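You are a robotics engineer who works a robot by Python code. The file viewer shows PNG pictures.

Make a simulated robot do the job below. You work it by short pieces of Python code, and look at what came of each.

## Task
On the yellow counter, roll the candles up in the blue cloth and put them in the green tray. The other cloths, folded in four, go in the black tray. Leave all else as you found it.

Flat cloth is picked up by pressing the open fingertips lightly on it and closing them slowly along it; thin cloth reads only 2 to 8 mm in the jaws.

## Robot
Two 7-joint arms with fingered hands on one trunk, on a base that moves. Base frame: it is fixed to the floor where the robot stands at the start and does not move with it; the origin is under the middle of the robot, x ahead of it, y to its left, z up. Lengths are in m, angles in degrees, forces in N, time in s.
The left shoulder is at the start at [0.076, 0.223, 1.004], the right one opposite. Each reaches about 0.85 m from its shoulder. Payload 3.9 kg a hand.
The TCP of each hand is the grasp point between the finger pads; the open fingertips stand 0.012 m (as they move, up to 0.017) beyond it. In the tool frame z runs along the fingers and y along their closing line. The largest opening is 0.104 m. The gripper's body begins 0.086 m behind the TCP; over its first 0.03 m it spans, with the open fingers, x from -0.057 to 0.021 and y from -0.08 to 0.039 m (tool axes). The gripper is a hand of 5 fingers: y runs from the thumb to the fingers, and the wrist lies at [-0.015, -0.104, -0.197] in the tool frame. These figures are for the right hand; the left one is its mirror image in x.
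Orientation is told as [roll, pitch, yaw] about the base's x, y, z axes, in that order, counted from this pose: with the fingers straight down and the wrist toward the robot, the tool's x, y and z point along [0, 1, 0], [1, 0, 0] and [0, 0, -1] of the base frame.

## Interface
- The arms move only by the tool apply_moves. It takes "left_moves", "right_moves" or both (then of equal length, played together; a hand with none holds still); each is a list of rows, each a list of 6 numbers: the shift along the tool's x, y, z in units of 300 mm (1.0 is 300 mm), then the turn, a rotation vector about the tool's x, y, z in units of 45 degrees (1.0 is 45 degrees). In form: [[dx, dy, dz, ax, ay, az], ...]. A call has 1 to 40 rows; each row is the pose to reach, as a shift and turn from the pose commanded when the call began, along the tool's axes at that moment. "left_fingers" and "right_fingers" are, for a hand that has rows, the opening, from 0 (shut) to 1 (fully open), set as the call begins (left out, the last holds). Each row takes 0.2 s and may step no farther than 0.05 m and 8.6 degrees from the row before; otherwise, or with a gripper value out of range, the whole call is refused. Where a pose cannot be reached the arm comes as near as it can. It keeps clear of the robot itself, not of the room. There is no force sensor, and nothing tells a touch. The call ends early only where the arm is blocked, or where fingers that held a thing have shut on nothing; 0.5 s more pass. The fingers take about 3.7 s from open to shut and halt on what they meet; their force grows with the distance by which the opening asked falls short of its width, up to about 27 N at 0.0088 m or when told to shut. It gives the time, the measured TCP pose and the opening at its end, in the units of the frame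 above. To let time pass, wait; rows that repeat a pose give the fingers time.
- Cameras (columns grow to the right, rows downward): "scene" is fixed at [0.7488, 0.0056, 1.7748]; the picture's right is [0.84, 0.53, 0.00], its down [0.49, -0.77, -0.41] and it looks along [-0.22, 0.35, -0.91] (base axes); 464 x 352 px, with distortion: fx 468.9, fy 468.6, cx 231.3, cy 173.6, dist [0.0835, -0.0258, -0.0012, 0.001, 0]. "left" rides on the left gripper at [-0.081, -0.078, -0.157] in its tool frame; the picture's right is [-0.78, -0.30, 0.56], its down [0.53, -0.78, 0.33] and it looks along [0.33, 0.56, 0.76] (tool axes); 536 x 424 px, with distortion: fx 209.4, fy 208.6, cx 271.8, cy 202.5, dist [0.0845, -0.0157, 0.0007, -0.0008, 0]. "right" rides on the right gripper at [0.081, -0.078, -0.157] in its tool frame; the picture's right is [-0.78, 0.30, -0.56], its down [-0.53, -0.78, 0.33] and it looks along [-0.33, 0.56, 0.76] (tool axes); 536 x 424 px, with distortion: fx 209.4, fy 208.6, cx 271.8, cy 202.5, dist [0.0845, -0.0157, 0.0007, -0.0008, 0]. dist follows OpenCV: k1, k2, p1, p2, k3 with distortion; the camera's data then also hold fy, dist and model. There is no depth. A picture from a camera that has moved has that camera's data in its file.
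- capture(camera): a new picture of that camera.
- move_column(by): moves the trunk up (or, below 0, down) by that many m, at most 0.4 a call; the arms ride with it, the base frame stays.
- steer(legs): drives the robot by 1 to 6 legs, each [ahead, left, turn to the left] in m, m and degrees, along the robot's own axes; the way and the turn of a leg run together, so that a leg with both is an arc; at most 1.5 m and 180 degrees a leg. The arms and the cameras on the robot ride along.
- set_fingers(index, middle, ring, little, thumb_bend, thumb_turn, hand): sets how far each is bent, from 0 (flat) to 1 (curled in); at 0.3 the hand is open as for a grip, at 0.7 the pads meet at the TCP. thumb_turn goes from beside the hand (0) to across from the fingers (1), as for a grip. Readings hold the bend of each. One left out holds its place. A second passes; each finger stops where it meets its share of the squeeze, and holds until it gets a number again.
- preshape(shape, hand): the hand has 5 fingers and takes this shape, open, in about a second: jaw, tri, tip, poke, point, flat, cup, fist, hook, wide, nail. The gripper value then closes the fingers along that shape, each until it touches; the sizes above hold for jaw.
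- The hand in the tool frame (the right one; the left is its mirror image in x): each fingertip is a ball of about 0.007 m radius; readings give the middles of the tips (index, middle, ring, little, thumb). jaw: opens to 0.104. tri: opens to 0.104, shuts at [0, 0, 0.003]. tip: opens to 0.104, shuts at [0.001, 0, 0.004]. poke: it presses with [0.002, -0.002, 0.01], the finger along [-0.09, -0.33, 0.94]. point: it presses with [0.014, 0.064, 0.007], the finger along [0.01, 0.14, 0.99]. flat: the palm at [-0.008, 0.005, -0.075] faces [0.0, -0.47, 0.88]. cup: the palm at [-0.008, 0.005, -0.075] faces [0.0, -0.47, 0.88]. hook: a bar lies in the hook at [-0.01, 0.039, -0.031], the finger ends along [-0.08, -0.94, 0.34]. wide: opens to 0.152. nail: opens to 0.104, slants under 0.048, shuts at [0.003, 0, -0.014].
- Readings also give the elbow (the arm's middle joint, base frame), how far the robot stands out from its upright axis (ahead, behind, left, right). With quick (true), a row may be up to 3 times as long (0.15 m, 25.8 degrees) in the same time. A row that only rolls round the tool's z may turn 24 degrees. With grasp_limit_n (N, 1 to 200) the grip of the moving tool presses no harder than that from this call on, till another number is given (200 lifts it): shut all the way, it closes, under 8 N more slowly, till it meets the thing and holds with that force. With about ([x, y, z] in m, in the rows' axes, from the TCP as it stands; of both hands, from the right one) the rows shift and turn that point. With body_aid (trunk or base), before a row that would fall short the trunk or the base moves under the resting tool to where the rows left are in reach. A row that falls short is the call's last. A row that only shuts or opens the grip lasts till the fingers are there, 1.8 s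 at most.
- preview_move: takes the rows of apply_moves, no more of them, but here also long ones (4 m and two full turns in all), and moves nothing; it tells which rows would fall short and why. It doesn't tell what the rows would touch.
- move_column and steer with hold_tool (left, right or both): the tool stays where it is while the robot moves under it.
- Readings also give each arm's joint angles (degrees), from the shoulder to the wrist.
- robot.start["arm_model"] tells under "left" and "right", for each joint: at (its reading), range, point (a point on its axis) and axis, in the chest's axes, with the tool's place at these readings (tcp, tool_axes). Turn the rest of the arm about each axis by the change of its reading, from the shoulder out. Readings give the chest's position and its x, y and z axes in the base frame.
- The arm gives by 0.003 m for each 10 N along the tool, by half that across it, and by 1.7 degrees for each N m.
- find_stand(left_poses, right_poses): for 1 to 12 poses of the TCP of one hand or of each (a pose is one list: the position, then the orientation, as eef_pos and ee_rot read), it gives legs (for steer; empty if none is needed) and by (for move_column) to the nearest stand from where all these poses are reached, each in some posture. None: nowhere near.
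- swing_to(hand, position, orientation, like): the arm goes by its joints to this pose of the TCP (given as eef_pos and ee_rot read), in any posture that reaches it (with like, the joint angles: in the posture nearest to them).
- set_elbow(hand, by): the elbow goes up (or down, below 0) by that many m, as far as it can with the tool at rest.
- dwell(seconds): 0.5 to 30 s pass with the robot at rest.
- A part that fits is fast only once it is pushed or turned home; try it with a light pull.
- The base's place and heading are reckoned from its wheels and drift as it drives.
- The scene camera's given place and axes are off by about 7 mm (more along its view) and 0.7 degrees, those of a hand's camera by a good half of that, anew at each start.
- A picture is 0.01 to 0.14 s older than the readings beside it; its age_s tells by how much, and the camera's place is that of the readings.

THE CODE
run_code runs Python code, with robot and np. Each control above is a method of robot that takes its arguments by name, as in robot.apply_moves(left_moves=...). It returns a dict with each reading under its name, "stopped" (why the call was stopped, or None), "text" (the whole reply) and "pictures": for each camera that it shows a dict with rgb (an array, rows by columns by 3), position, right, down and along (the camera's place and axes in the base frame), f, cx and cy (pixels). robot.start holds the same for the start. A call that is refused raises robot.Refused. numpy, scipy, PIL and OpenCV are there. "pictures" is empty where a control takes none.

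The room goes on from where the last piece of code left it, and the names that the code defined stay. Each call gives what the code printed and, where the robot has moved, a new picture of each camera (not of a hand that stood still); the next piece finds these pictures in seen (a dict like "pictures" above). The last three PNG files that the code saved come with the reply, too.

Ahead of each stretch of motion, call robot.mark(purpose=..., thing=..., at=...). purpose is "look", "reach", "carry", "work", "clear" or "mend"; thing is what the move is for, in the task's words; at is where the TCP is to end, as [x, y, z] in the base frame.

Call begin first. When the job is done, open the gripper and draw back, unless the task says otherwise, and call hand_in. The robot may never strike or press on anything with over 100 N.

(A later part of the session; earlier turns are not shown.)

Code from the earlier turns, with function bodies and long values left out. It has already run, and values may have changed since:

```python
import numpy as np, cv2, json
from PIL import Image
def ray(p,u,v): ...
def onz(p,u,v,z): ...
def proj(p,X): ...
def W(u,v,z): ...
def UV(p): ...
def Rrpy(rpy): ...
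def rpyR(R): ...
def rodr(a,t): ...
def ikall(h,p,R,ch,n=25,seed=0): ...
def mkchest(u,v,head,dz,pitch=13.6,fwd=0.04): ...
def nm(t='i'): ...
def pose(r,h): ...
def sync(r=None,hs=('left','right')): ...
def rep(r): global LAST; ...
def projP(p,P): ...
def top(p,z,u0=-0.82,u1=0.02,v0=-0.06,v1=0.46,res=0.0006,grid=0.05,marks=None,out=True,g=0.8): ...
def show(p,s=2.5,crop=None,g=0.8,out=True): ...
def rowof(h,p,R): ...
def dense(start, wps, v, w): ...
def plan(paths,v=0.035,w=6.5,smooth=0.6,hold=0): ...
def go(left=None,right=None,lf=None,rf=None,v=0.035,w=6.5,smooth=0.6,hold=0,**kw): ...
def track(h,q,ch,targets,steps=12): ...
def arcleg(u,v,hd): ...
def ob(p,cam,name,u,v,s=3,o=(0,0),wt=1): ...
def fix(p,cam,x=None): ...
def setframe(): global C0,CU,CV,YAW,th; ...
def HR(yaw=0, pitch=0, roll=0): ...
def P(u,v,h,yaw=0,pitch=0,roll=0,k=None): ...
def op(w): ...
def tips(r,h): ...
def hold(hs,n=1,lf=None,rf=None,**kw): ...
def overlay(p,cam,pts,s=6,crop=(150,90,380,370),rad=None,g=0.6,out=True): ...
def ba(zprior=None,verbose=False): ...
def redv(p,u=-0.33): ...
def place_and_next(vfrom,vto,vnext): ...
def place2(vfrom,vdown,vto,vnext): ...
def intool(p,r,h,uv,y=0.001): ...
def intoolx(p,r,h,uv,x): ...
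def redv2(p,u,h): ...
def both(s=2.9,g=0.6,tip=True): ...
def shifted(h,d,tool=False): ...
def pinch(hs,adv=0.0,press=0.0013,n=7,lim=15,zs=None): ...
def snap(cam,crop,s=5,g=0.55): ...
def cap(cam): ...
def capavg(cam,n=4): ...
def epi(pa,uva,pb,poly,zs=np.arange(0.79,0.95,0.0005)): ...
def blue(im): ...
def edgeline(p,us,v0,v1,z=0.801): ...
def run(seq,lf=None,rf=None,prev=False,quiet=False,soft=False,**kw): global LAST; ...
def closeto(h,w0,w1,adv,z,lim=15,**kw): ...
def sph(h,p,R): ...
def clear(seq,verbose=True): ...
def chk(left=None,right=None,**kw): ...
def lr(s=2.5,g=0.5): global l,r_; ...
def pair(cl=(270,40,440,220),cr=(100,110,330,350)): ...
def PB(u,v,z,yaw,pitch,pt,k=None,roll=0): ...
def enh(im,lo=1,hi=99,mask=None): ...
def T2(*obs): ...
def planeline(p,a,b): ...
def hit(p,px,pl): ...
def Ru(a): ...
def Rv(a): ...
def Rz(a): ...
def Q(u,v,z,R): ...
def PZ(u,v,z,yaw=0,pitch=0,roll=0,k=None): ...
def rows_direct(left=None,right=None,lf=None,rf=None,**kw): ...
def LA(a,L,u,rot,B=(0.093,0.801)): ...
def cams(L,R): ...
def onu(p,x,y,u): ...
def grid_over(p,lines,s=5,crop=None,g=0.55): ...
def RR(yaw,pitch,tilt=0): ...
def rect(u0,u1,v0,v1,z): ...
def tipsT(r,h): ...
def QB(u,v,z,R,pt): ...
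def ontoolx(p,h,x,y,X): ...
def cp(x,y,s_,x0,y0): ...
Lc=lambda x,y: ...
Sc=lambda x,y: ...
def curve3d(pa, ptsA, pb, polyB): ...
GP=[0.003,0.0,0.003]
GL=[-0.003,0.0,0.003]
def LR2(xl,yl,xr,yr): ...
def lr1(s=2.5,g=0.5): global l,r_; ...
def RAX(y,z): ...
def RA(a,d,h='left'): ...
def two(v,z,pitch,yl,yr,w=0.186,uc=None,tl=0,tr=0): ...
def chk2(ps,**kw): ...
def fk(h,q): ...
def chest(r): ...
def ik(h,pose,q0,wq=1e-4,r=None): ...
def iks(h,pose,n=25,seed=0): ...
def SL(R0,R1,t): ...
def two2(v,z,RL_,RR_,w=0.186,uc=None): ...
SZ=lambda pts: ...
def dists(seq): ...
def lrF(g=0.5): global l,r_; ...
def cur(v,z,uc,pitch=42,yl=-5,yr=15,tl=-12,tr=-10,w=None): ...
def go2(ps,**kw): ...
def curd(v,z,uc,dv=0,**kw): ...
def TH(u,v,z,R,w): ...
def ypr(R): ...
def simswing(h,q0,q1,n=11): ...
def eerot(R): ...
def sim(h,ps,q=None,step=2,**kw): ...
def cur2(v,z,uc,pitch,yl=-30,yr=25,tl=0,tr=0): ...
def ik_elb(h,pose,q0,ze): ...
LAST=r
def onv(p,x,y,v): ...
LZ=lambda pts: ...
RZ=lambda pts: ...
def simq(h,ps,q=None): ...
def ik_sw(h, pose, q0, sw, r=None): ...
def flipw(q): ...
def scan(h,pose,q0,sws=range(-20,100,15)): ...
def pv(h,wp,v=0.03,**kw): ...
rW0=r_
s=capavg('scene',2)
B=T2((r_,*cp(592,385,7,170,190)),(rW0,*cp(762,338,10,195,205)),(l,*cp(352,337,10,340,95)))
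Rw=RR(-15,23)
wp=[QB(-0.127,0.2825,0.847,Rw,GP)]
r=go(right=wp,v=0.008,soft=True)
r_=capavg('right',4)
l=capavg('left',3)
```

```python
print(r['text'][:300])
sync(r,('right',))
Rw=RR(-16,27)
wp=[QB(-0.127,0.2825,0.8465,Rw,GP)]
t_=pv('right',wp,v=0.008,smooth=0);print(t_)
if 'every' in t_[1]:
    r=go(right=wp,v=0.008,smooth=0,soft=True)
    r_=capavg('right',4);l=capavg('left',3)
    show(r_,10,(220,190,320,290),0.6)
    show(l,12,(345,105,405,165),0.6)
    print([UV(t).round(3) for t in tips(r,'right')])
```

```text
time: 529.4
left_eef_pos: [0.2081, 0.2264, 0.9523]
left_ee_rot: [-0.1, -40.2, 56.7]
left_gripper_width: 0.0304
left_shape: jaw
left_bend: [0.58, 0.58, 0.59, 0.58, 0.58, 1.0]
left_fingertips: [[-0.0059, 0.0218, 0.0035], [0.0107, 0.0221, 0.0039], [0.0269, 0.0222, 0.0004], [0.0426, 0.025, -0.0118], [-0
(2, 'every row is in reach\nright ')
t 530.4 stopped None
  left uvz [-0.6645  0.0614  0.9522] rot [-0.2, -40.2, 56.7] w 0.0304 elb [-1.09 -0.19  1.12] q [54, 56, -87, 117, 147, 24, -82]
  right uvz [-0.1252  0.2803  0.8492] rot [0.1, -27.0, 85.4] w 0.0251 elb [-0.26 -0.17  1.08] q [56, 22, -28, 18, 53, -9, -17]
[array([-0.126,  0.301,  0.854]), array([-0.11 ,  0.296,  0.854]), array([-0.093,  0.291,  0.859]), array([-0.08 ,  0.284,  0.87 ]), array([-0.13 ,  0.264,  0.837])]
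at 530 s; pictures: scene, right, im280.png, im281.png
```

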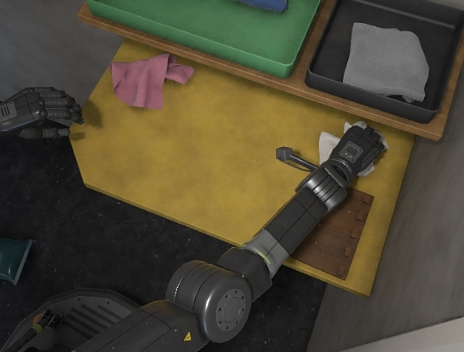

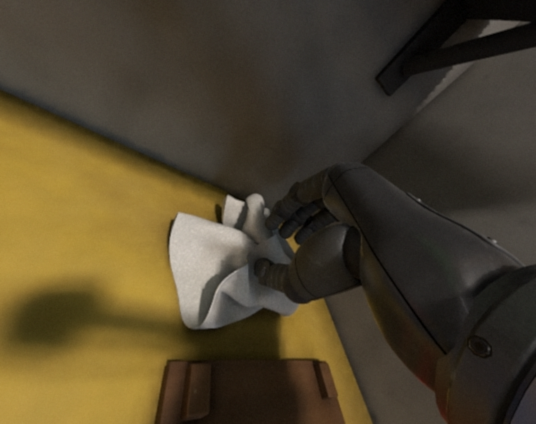

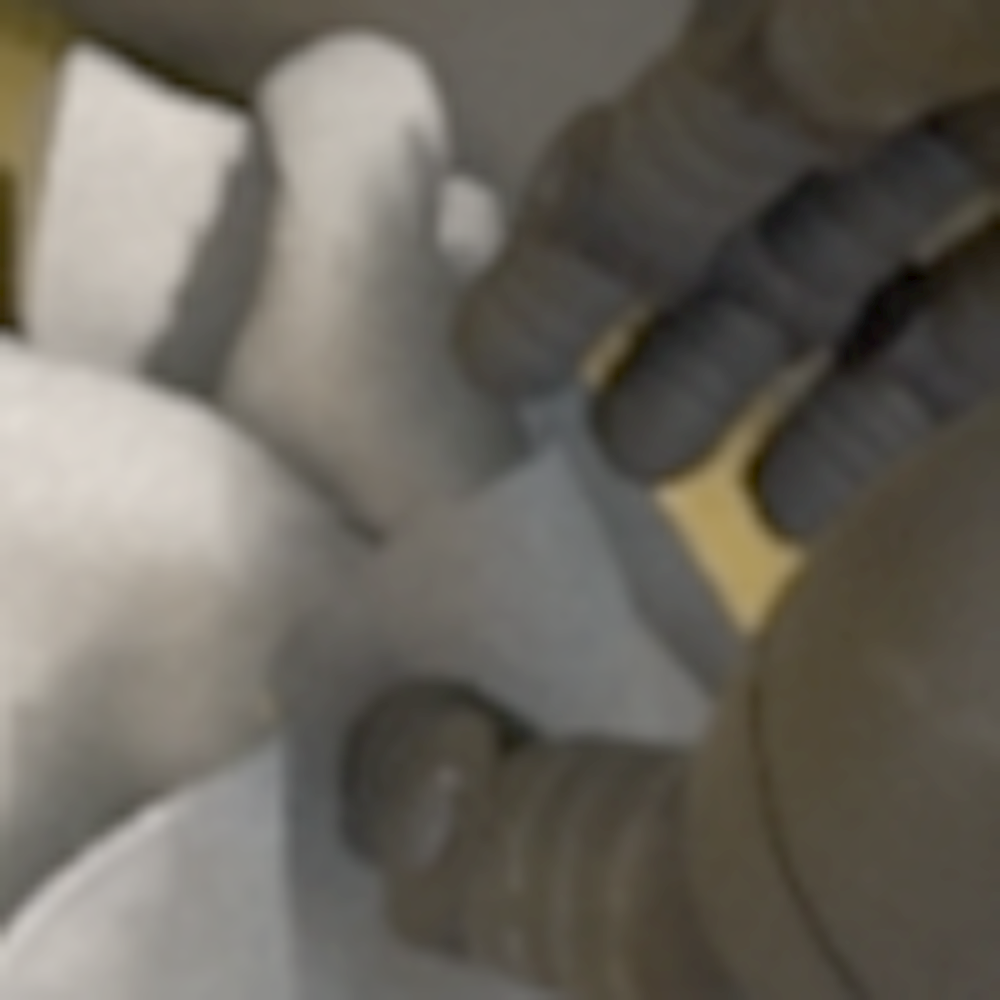

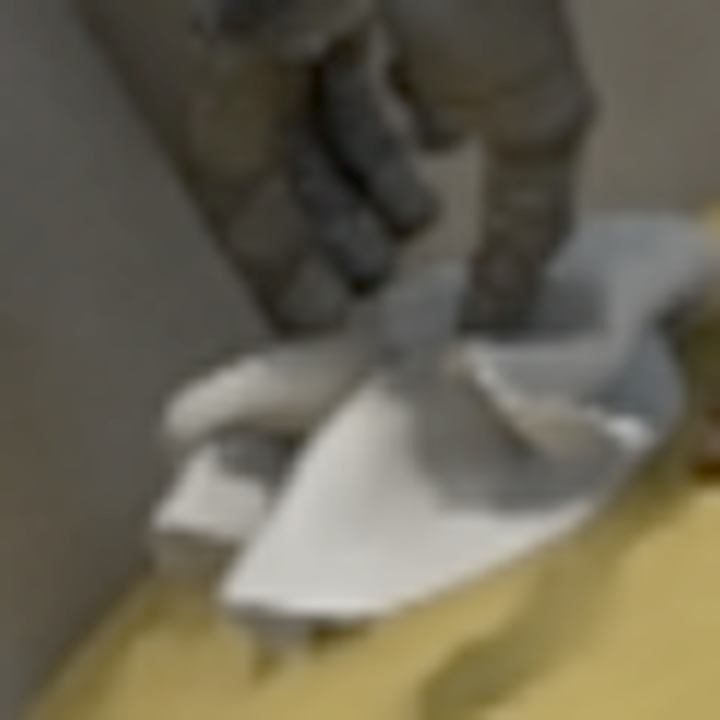

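```python
r=hold(['right'],6,rf=0,soft=True,grasp_limit_n=20)
r_=capavg('right',2);a=show(r_,7,(200,170,340,310),0.6,False)
robot.mark(purpose='carry',thing='white cloth',at=list(map(float,W(-0.42,0.07,1.13))))
r=go(right=[QB(-0.132,0.272,0.875,RR(-15,27),GP),QB(-0.15,0.262,0.915,RR(-12,28),GP)],v=0.018,soft=True)
r_=capavg('right',3);l=capavg('left',3)
Image.fromarray(np.hstack([a,show(r_,7,(180,200,320,340),0.6,False)])).save(nm())
show(l,10,(335,85,425,175),0.6)
```

```text
t 533.4 stopped None
  left uvz [-0.6644  0.0614  0.9522] rot [-0.2, -40.2, 56.7] w 0.0304 elb [-1.09 -0.19  1.12] q [54, 56, -87, 117, 147, 24, -82]
  right uvz [-0.1252  0.2802  0.8491] rot [0.1, -27.0, 85.4] w 0.0 elb [-0.26 -0.17  1.08] q [56, 22, -28, 18, 53, -9, -17]
t 535.0 stopped None
  left uvz [-0.6644  0.0613  0.9522] rot [-0.2, -40.2, 56.7] w 0.0304 elb [-1.09 -0.19  1.12] q [54, 56, -87, 117, 147, 24, -82]
  right uvz [-0.1486  0.2591  0.9177] rot [-0.2, -28.1, 89.6] w 0.0 elb [-0.22 -0.23  1.05] q [44, 30, -21, 55, 27, -28, 10]
at 535 s; pictures: scene, right, i282.png, im283.png
```

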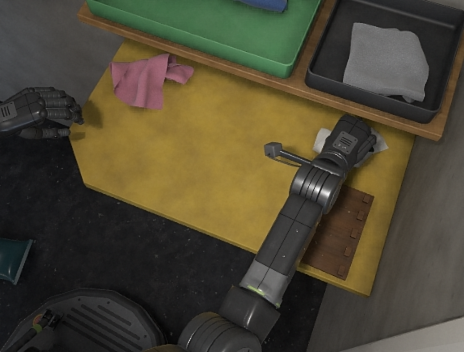

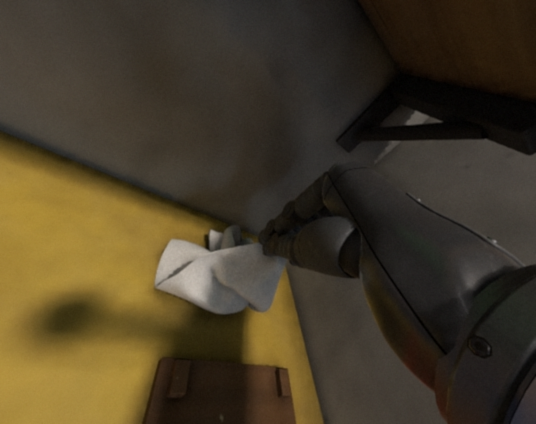

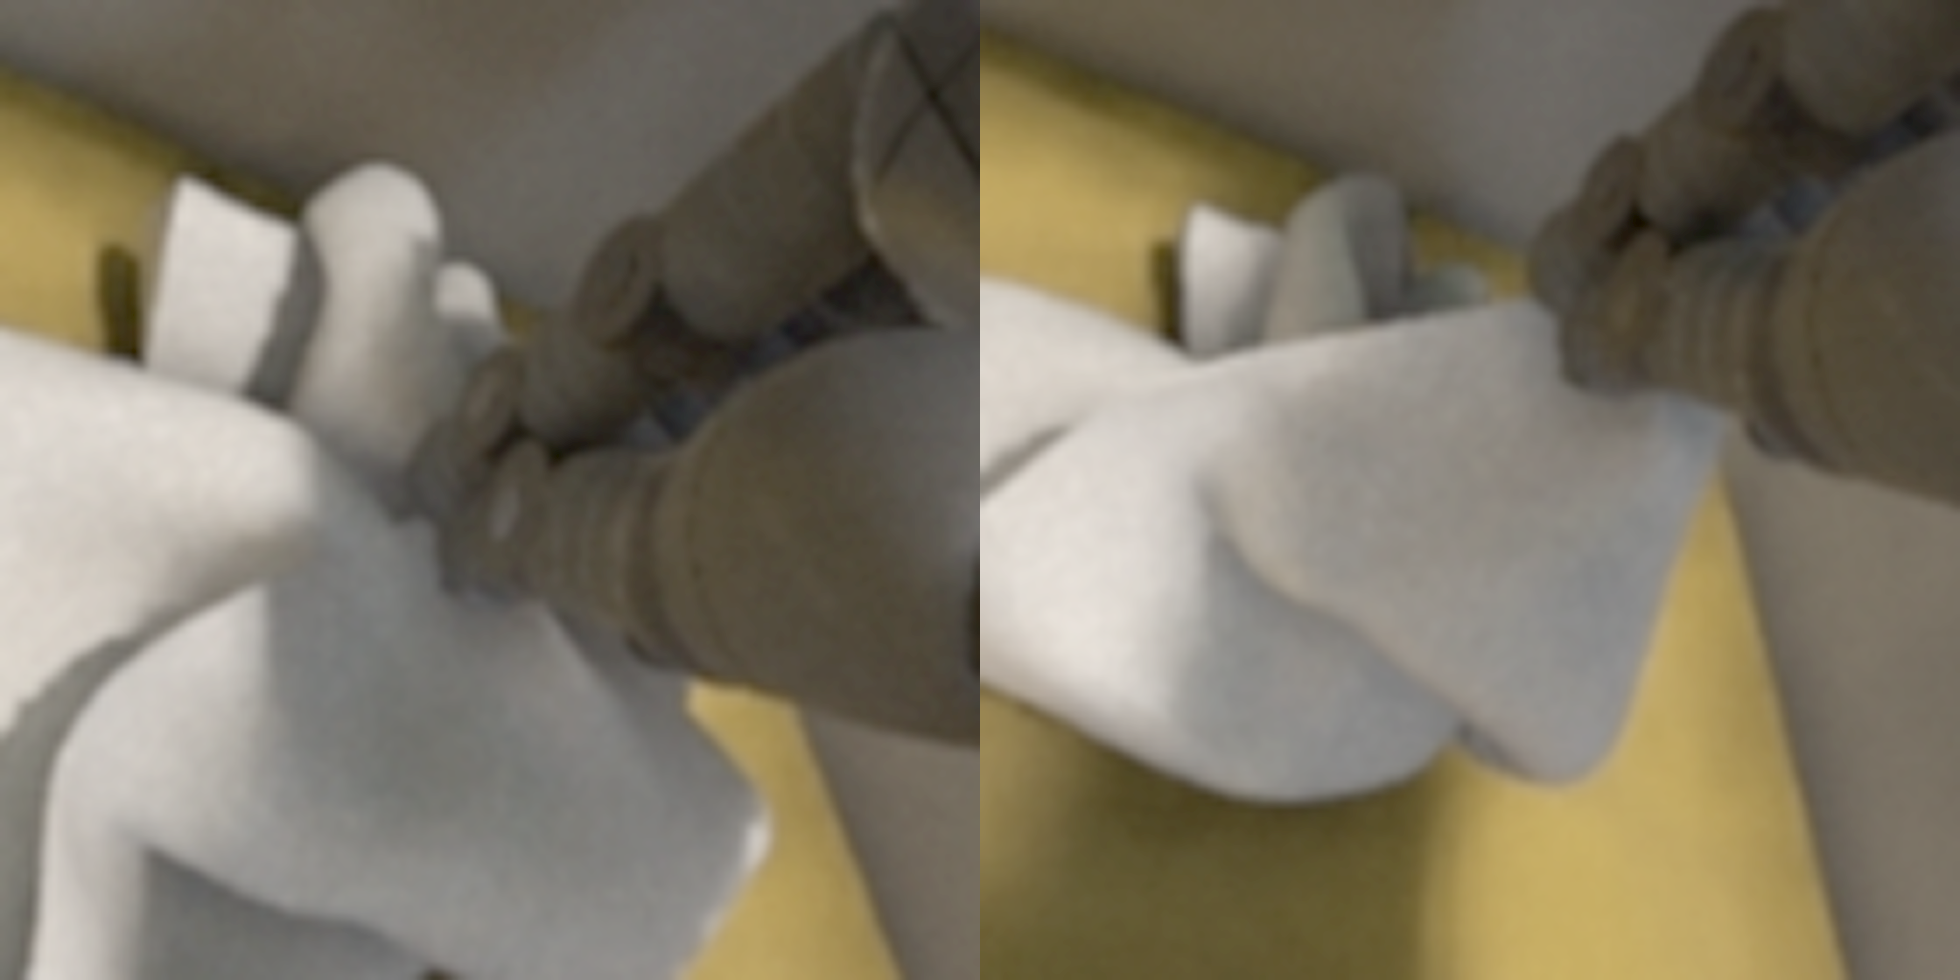

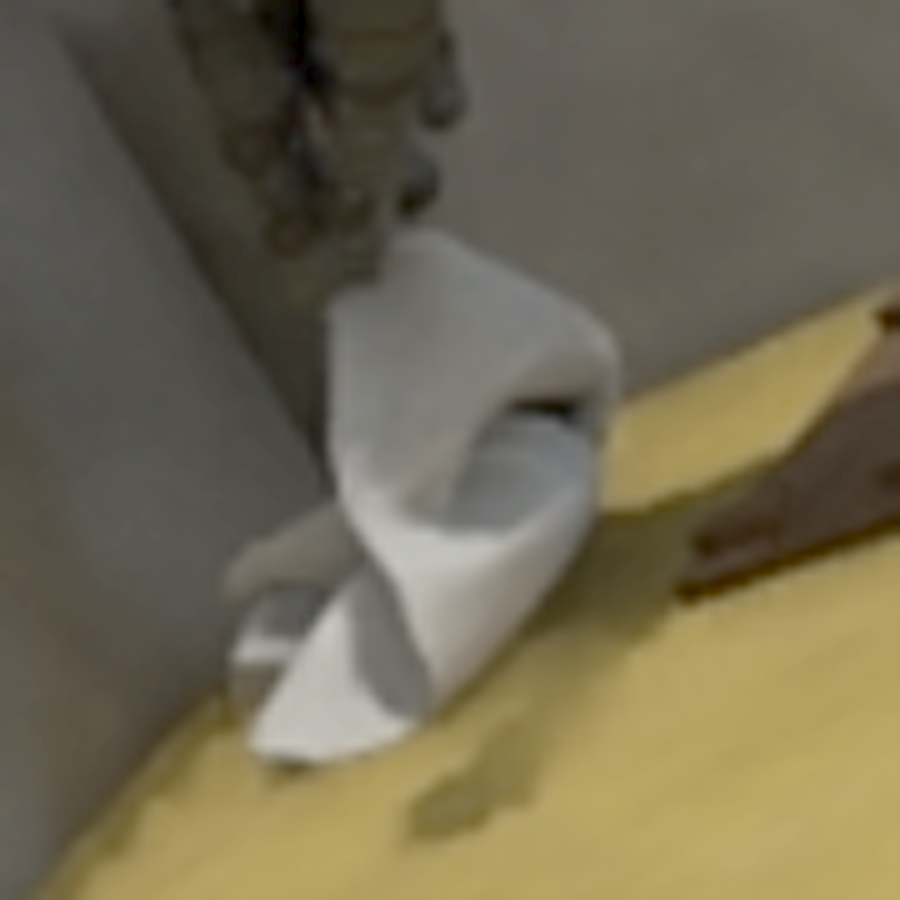

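```python
wp=[QB(-0.235,0.26,0.97,RR(-8,36),GP),QB(-0.34,0.20,1.02,RR(0,42),GP),QB(-0.40,0.11,1.10,RR(10,48),GP),QB(-0.42,0.07,1.15,RR(15,50),GP)]
S_=plan({'right':wp},v=0.03);clear(S_)
o=simq('right',S_['right'])
for x in o[::2]+[o[-1]]: print(x[0].round().astype(int),round(x[1],4),x[2].round(3))
t_=pv('right',wp,v=0.03);print(t_)
```

```text
clear {('right', 'shelf'): (0.012, 7, 3)}
[ 43  29 -21  57  25 -28  11] 0.0 [-0.226 -0.227  1.041]
[ 39  27 -18  68  17 -31  16] 0.0 [-0.238 -0.238  1.022]
[ 34  25 -16  79  12 -35  19] 0.0 [-0.248 -0.252  1.004]
[ 29  24 -16  91  10 -38  20] 0.0 [-0.254 -0.272  0.988]
[ 26  24 -16 102   9 -41  21] 0.0 [-0.256 -0.289  0.978]
[ 22  27 -16 113  12 -44  21] 0.0 [-0.244 -0.306  0.976]
[ 21  30 -15 123  15 -48  22] 0.0 [-0.231 -0.318  0.979]
[ 22  33 -14 131  21 -52  23] 0.0 [-0.216 -0.318  0.989]
[ 22  33 -13 133  22 -53  23] 0.0 [-0.212 -0.316  0.993]
(16, 'every row is in reach\nright ')
at 535 s; pictures: scene
```

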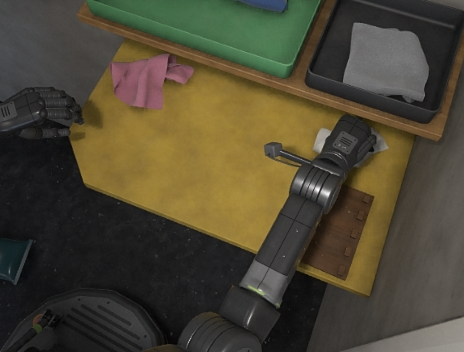

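```python
wp=[QB(-0.235,0.255,0.96,RR(-8,36),GP),QB(-0.34,0.185,1.0,RR(0,42),GP),QB(-0.40,0.105,1.09,RR(10,48),GP),QB(-0.42,0.07,1.15,RR(15,50),GP)]
clear(plan({'right':wp},v=0.03))
r=go(right=wp,v=0.03,soft=True)
lr(g=0.7)
s=cap('scene');show(s,4,(100,60,300,260))
```

```text
clear {('right', 'shelf'): (0.034, 9, 8)}
t 539.4 stopped None
  left uvz [-0.6648  0.0609  0.9525] rot [-0.1, -40.3, 56.7] w 0.0304 elb [-1.09 -0.19  1.12] q [54, 56, -87, 117, 147, 24, -82]
  right uvz [-0.4182  0.0667  1.1504] rot [-0.6, -50.0, 117.0] w 0.0 elb [-0.21 -0.32  0.99] q [22, 33, -13, 133, 22, -53, 22]
at 544 s; pictures: scene, right, i284.png, im285.png
```

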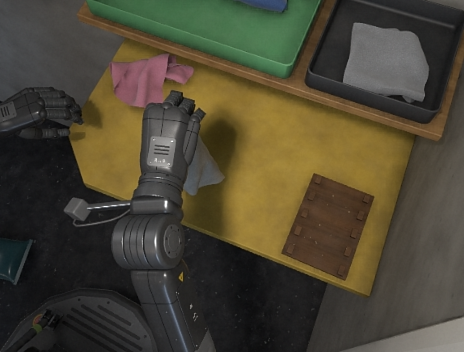

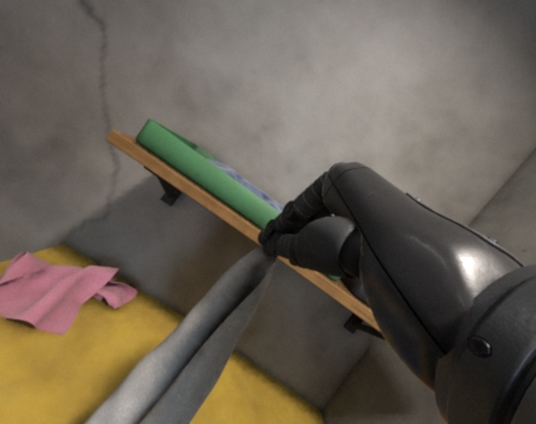

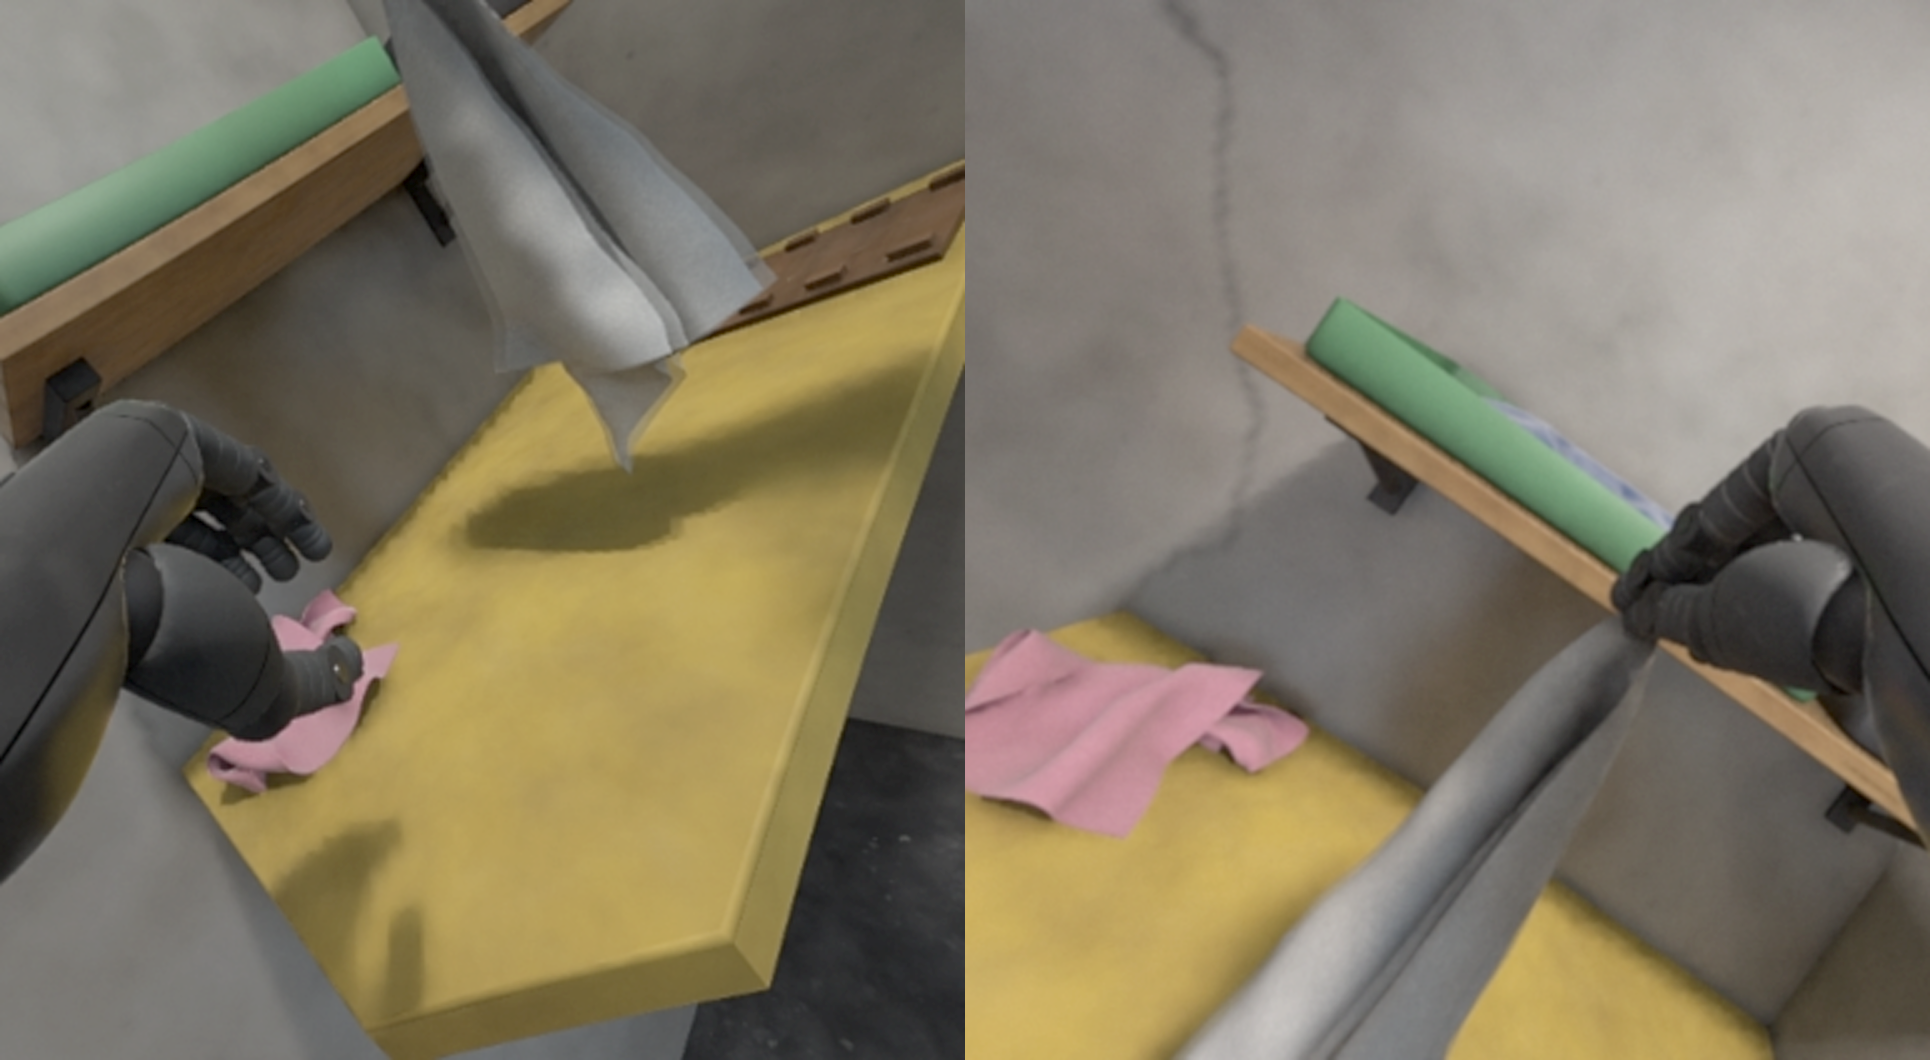

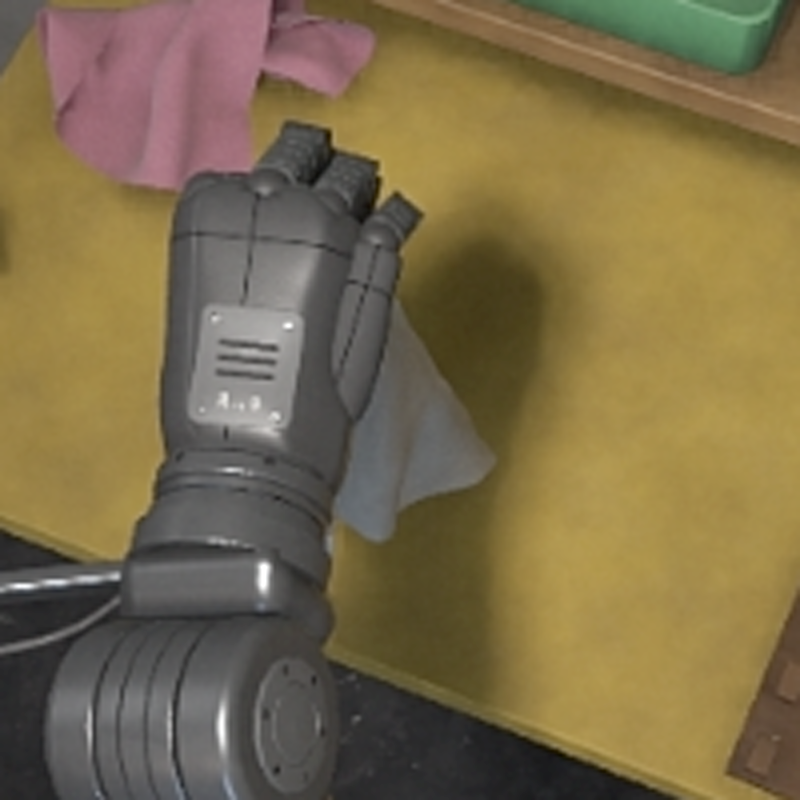

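```python
l1=cap('left');l=cap('left');r_=cap('right');s=cap('scene')
print(np.abs(l1['rgb'][:200,280:].astype(int)-l['rgb'][:200,280:]).mean())
show(l,5,(270,0,490,220),0.7)
show(s,8,(170,120,250,220),0.7)
show(r_,4,(40,220,320,424),0.6)
```

```text
2.14900390625
at 544 s; pictures: im286.png, im287.png, im288.png
```

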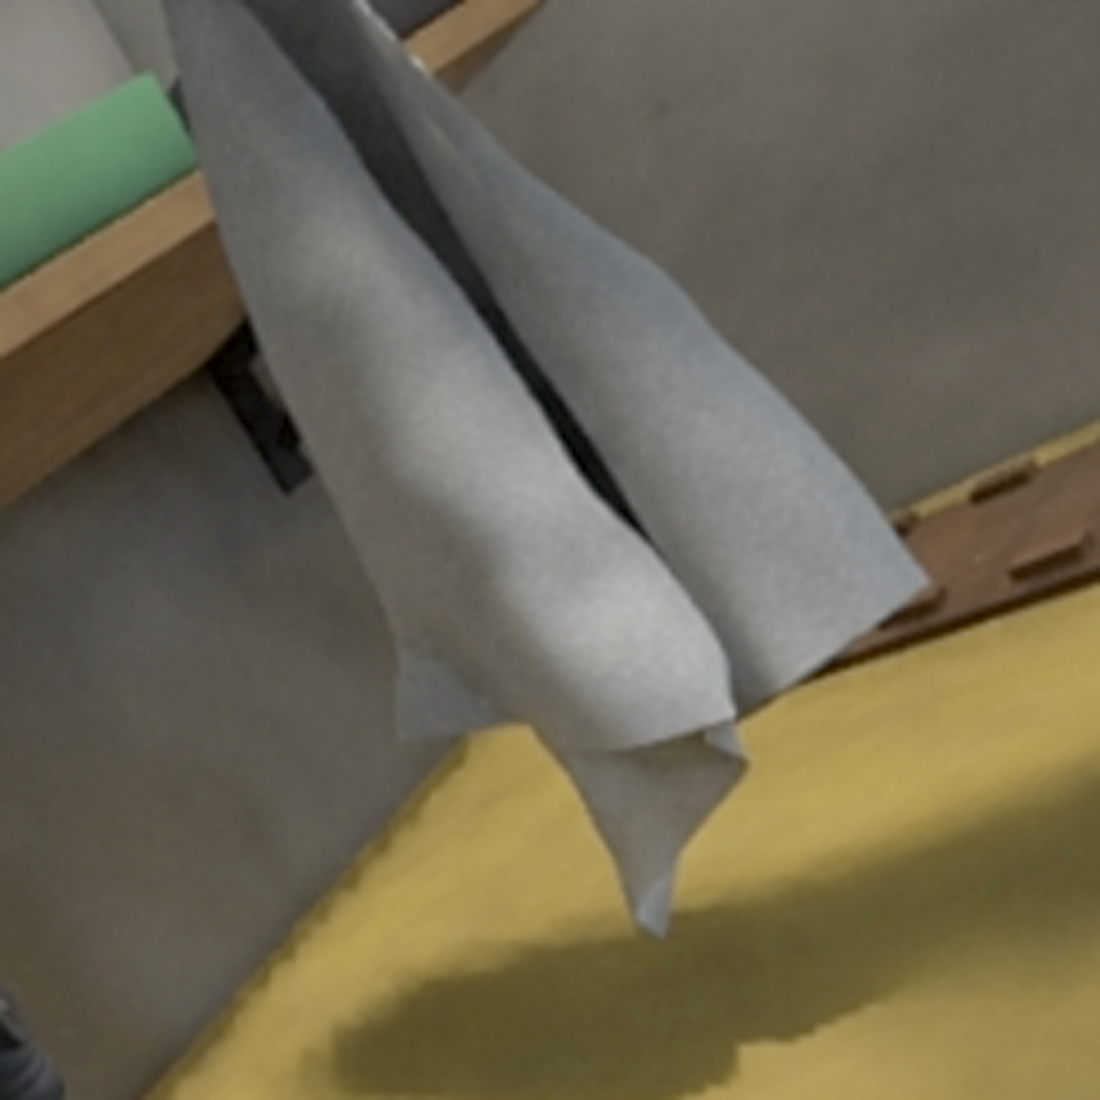

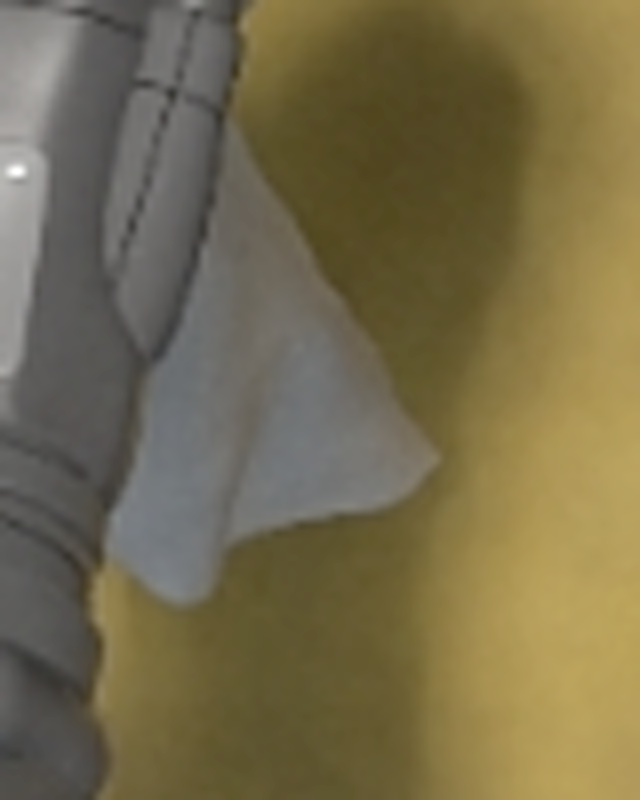

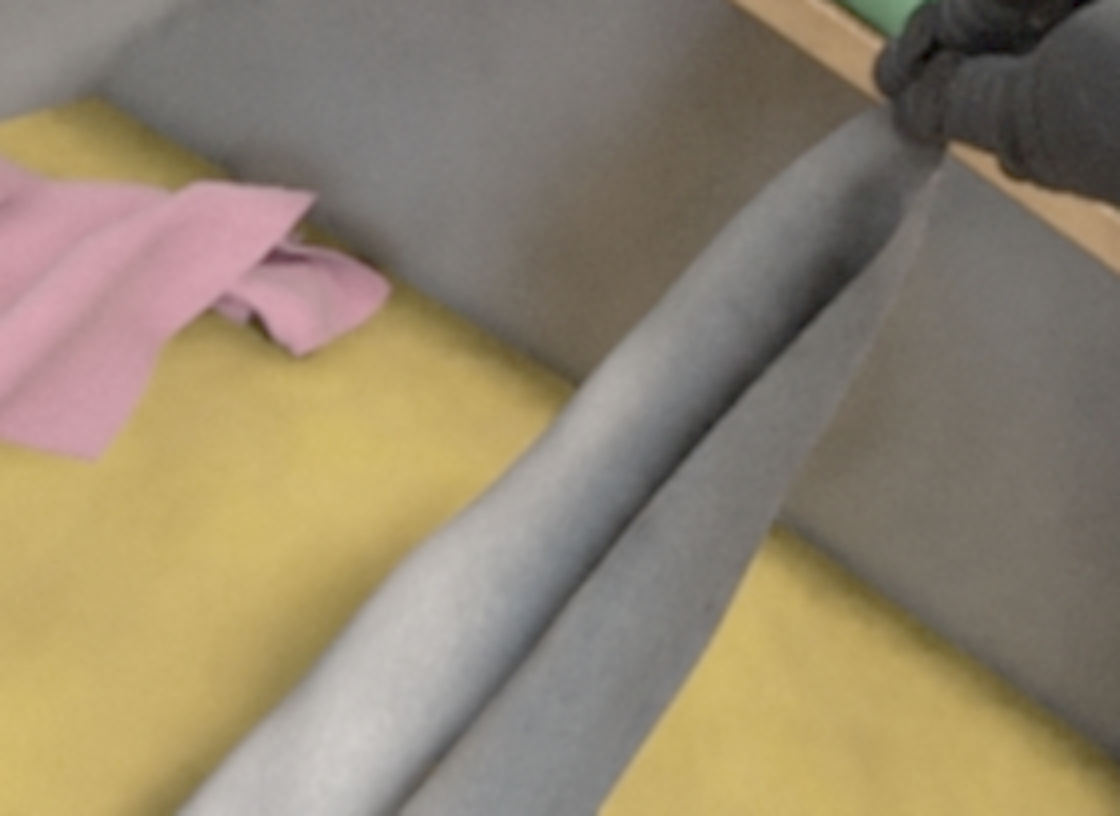

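```python
pin=UV(pose(LAST,'right')[0]+pose(LAST,'right')[1]@np.array(GP));print('pin',pin.round(3))
print('fold',T2((l,*cp(930,580,5,270,0)),(s,*cp(185,605,8,170,120))))
print('rc',T2((l,*cp(930,580,5,270,0)),(s,*cp(440,460,8,170,120))))
def along(p,x,y,us):
    o,d=ray(p,x,y);a_=UV(o);b_=UV(o+d)-a_
    for u in us:
        X=a_+(u-a_[0])/b_[0]*b_;print('  ',X.round(3),np.linalg.norm(X-pin).round(3))
print('left corner');along(l,*cp(400,738,5,270,0),[-0.52,-0.49,-0.46,-0.43,-0.40])
print('lowest');along(l,*cp(660,935,5,270,0),[-0.49,-0.46,-0.43,-0.40,-0.37])
print('rc z');
for z in(0.90,0.92,0.94,0.96,0.98):
    X=UV(onz(s,*cp(440,460,8,170,120),z));x,y=projP(l,np.array([W(*X)]));print(X.round(3),np.linalg.norm(X-pin).round(3),((x[0]+.5-270)*5).round(),((y[0]+.5)*5).round())
print(UV(l['position']))
```

```text
pin [-0.422  0.068  1.148]
fold (array([-0.3917,  0.0225,  0.9037]), [0.0059, 0.0059])
rc (array([-0.3434,  0.0627,  0.8935]), [0.0281, 0.0281])
left corner
   [-0.52  0.06  0.96] 0.212
   [-0.49   0.086  0.951] 0.209
   [-0.46   0.111  0.942] 0.214
   [-0.43   0.136  0.933] 0.226
   [-0.4    0.162  0.924] 0.244
lowest
   [-0.49   0.054  0.875] 0.282
   [-0.46   0.076  0.856] 0.295
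   [-0.43   0.097  0.837] 0.313
   [-0.4    0.118  0.818] 0.335
   [-0.37   0.14   0.799] 0.361
rc z
[-0.35  0.09  0.9 ] 0.259 691.0 634.0
[-0.346  0.082  0.92 ] 0.241 692.0 565.0
[-0.343  0.074  0.94 ] 0.223 694.0 491.0
[-0.339  0.066  0.96 ] 0.206 696.0 413.0
[-0.336  0.058  0.98 ] 0.189 698.0 328.0
[-0.7235 -0.1112  1.0229]
at 544 s; pictures: none, as the robot has not moved
```

```python
for a in(-30,-10,10):
  for d in(0,15,30):
    wp=[QB(-0.60,0.11,0.96,RA(a,d),GL),QB(-0.49,0.093,0.955,RA(a,d),GL)]
    o=simq('left',plan({'left':wp})['left'][::2]+[wp[-1]]);print(a,d,round(max(x[1] for x in o),4),o[-1][0].round().astype(int),o[-1][2].round(2),pv('left',wp)[1][:60].replace('\n',' '))
for yaw,pitch in[(60,35),(70,30)]:
    wp=[QB(-0.44,0.07,1.16,RR(yaw,pitch),GP)]
    o=simq('right',plan({'right':wp})['right']);print(yaw,pitch,round(max(x[1] for x in o),4),o[-1][0].round().astype(int),o[-1][2].round(2),pv('right',wp)[1][:60].replace('\n',' '))
```

```text
-30 0 0.0 [ 50  15 -70  52 163 -45 -26] [-0.89 -0.12  1.04] every row is in reach left 
-30 15 0.0 [ 60  21 -85  63 164 -32 -24] [-0.92 -0.1   1.09] every row is in reach left 
-30 30 0.0 [  75   23 -103   72  164  -20  -20] [-0.92 -0.07  1.16] every row is in reach left 
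-10 0 0.0 [ 36  20 -59  75 162 -16 -32] [-0.92 -0.18  1.  ] every row is in reach left 
-10 15 0.0 [ 53  28 -80  84 164   0 -25] [-0.95 -0.13  1.06] every row is in reach left 
-10 30 0.0 [  78   26 -110   90  164   13   -9] [-0.94 -0.07  1.17] every row is in reach left 
10 0 0.0 [ 18  11 -42  87 155   5 -45] [-0.88 -0.26  0.94] every row is in reach left 
10 15 0.0 [ 37  23 -66  95 161  27 -36] [-0.94 -0.18  1.  ] every row is in reach left 
10 30 0.0074 [ 101    4 -147   99  164   50   38] [-0.83 -0.05  1.29] left hand would fall short: row 17 (row 17: joint 3, 5 at it
60 35 0.0 [ 48  41 -21 101  97 -65 -30] [-0.17 -0.24  1.09] every row is in reach right 
70 30 0.0 [ 55  38 -24  91 102 -77 -38] [-0.19 -0.21  1.1 ] every row is in reach right
at 544 s; pictures: scene
```

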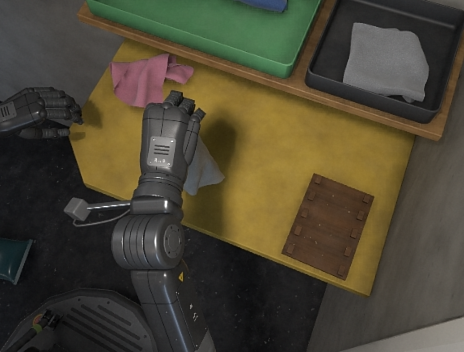

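```python
robot.mark(purpose='reach',thing='white cloth (second corner)',at=list(map(float,W(-0.49,0.093,0.955))))
Lw=[QB(-0.60,0.11,0.955,RA(-15,0),GL)];Rw_=[QB(-0.44,0.07,1.16,RR(58,36),GP)]
clear(plan({'left':Lw,'right':Rw_},w=5.5,smooth=1.2))
r=go(left=Lw,right=Rw_,w=5.5,smooth=1.2,lf=op(0.034),soft=True)
import time;time.sleep(3)
lr1(g=0.7)
s=cap('scene');show(s,4,(40,60,280,260))
```

```text
clear {}
t 548.4 stopped None
  left uvz [-0.6026  0.1096  0.9527] rot [-90.2, 0.0, 86.6] w 0.0341 elb [-0.97 -0.2   0.99] q [31, 28, -43, 73, 141, -36, -13]
  right uvz [-0.4383  0.0697  1.1612] rot [-0.1, -36.1, 159.4] w 0.0 elb [-0.15 -0.26  1.1 ] q [48, 46, -26, 104, 99, -58, -28]
at 549 s; pictures: scene, right, left, i289.png, im290.png
```

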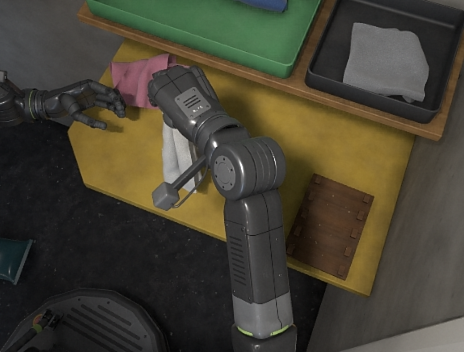

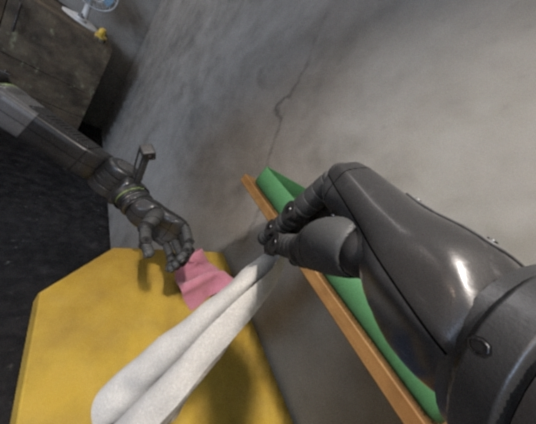

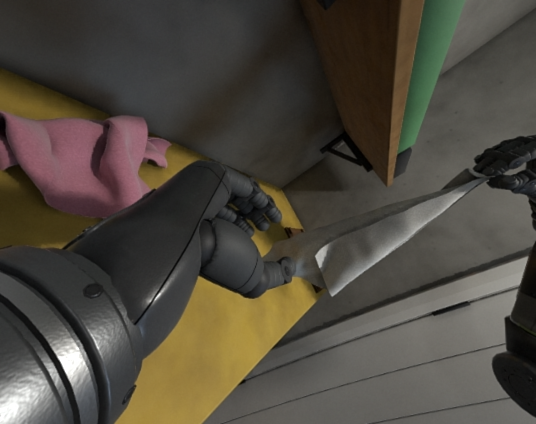

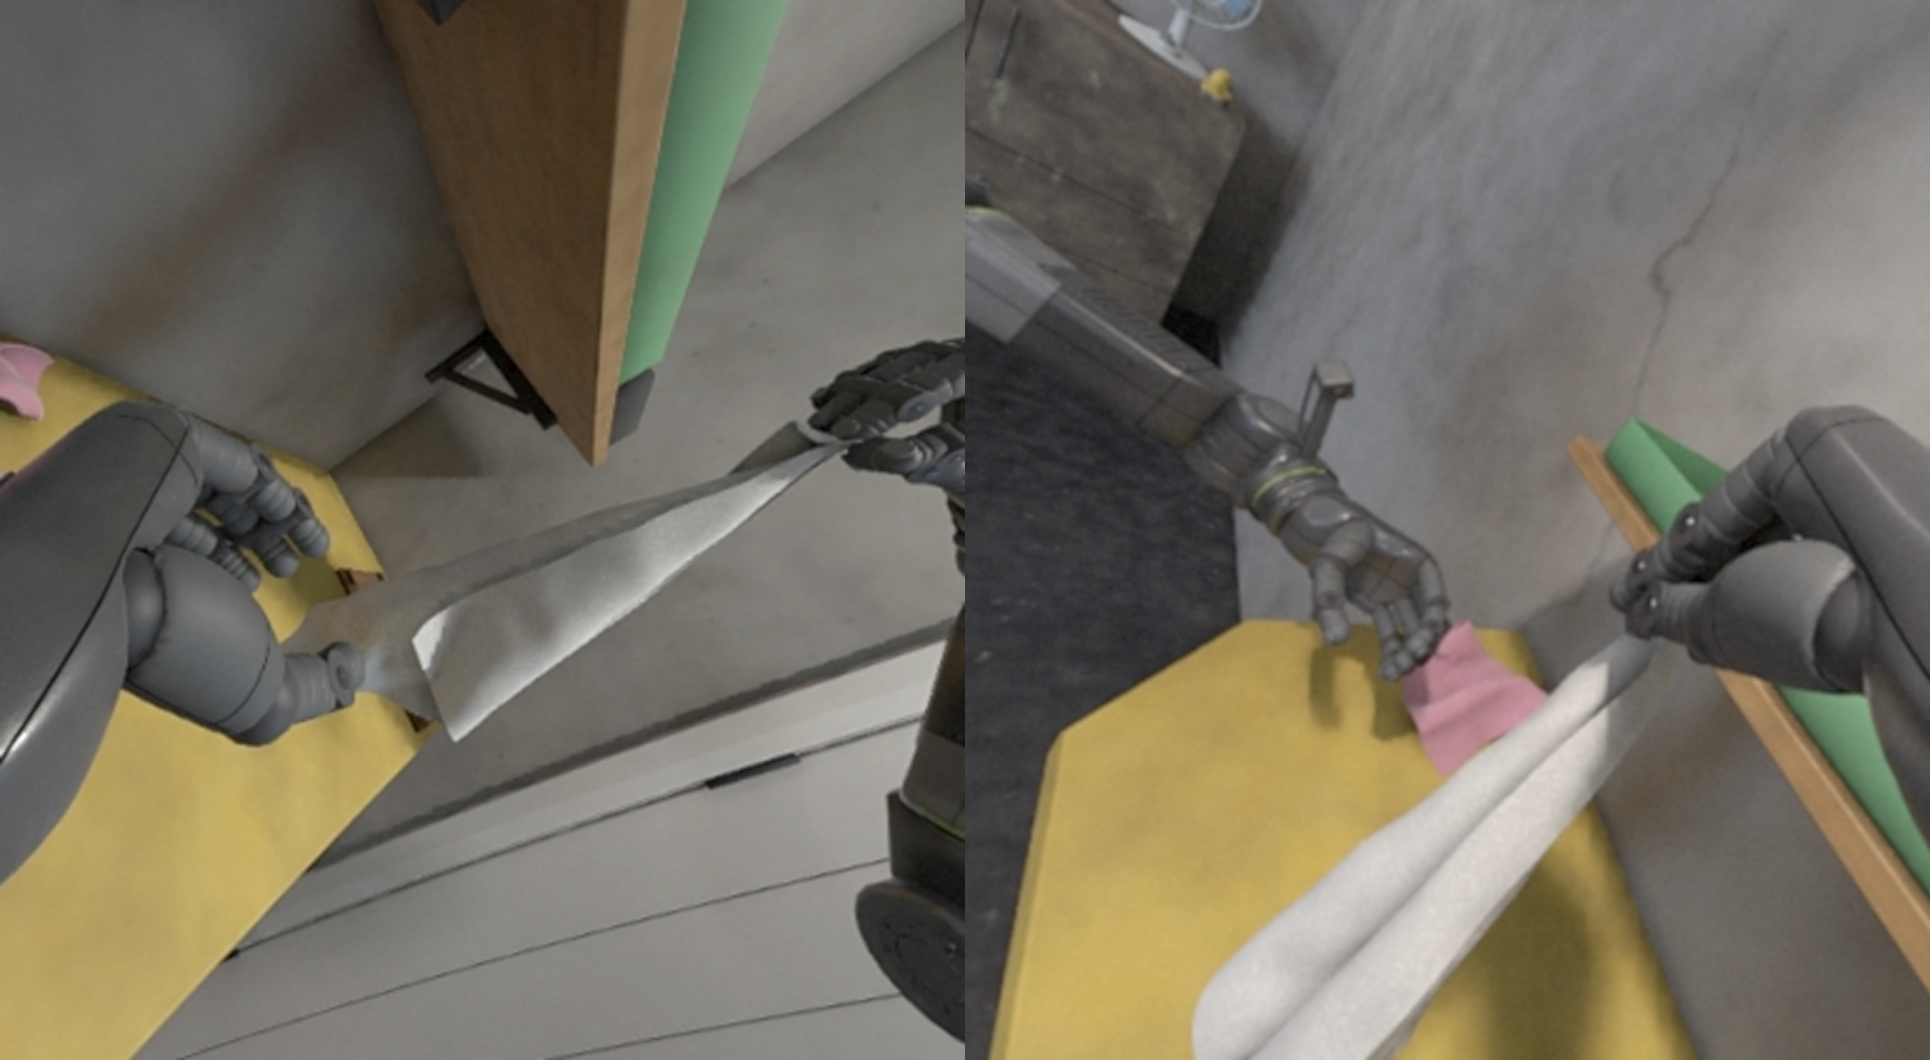

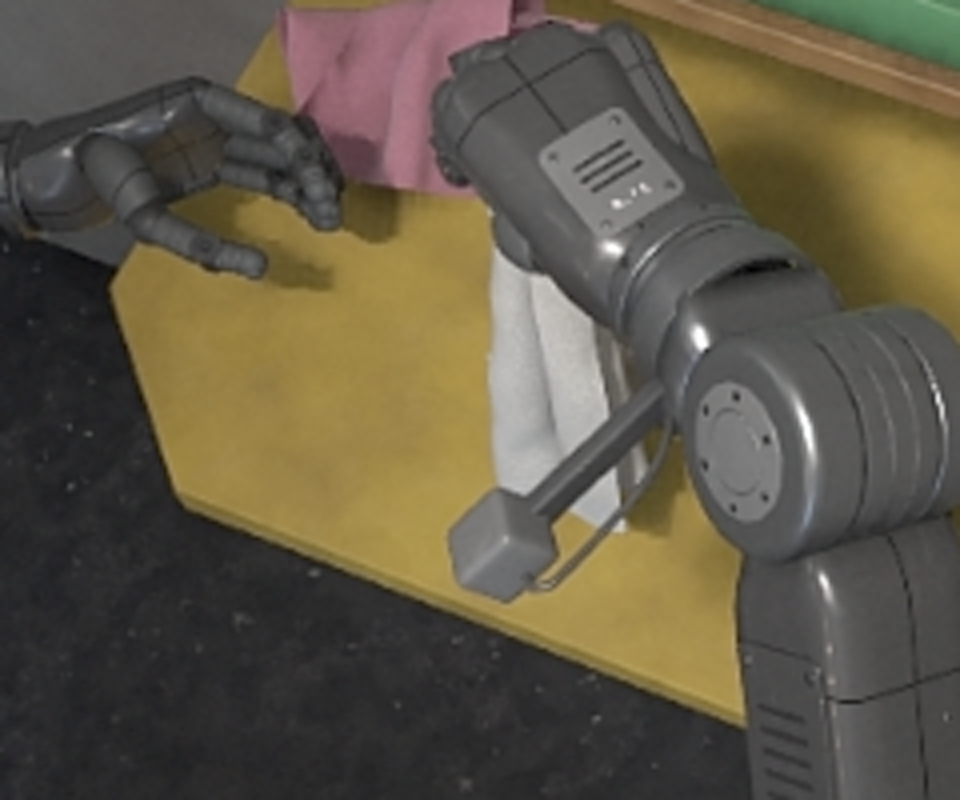

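```python
l=cap('left');r_=cap('right');s=cap('scene')
show(l,9,(280,200,400,310),0.7)
show(s,10,(140,110,220,210),0.7)
pin=UV(pose(LAST,'right')[0]+pose(LAST,'right')[1]@np.array(GP));print('pin',pin.round(3))
along(l,*cp(413,640,2.5,150,0),[-0.50,-0.48,-0.46,-0.44,-0.42])
along(l,*cp(455,742,2.5,150,0),[-0.50,-0.48,-0.46,-0.44,-0.42])
```

```text
pin [-0.441  0.068  1.159]
   [-0.5    0.086  0.948] 0.22
   [-0.48   0.087  0.941] 0.222
   [-0.46   0.088  0.935] 0.225
   [-0.44   0.089  0.929] 0.23
   [-0.42   0.09   0.923] 0.238
   [-0.5    0.036  0.941] 0.228
   [-0.48   0.033  0.935] 0.23
   [-0.46   0.031  0.928] 0.234
   [-0.44   0.028  0.922] 0.241
   [-0.42   0.025  0.915] 0.248
at 549 s; pictures: im291.png, im292.png
```

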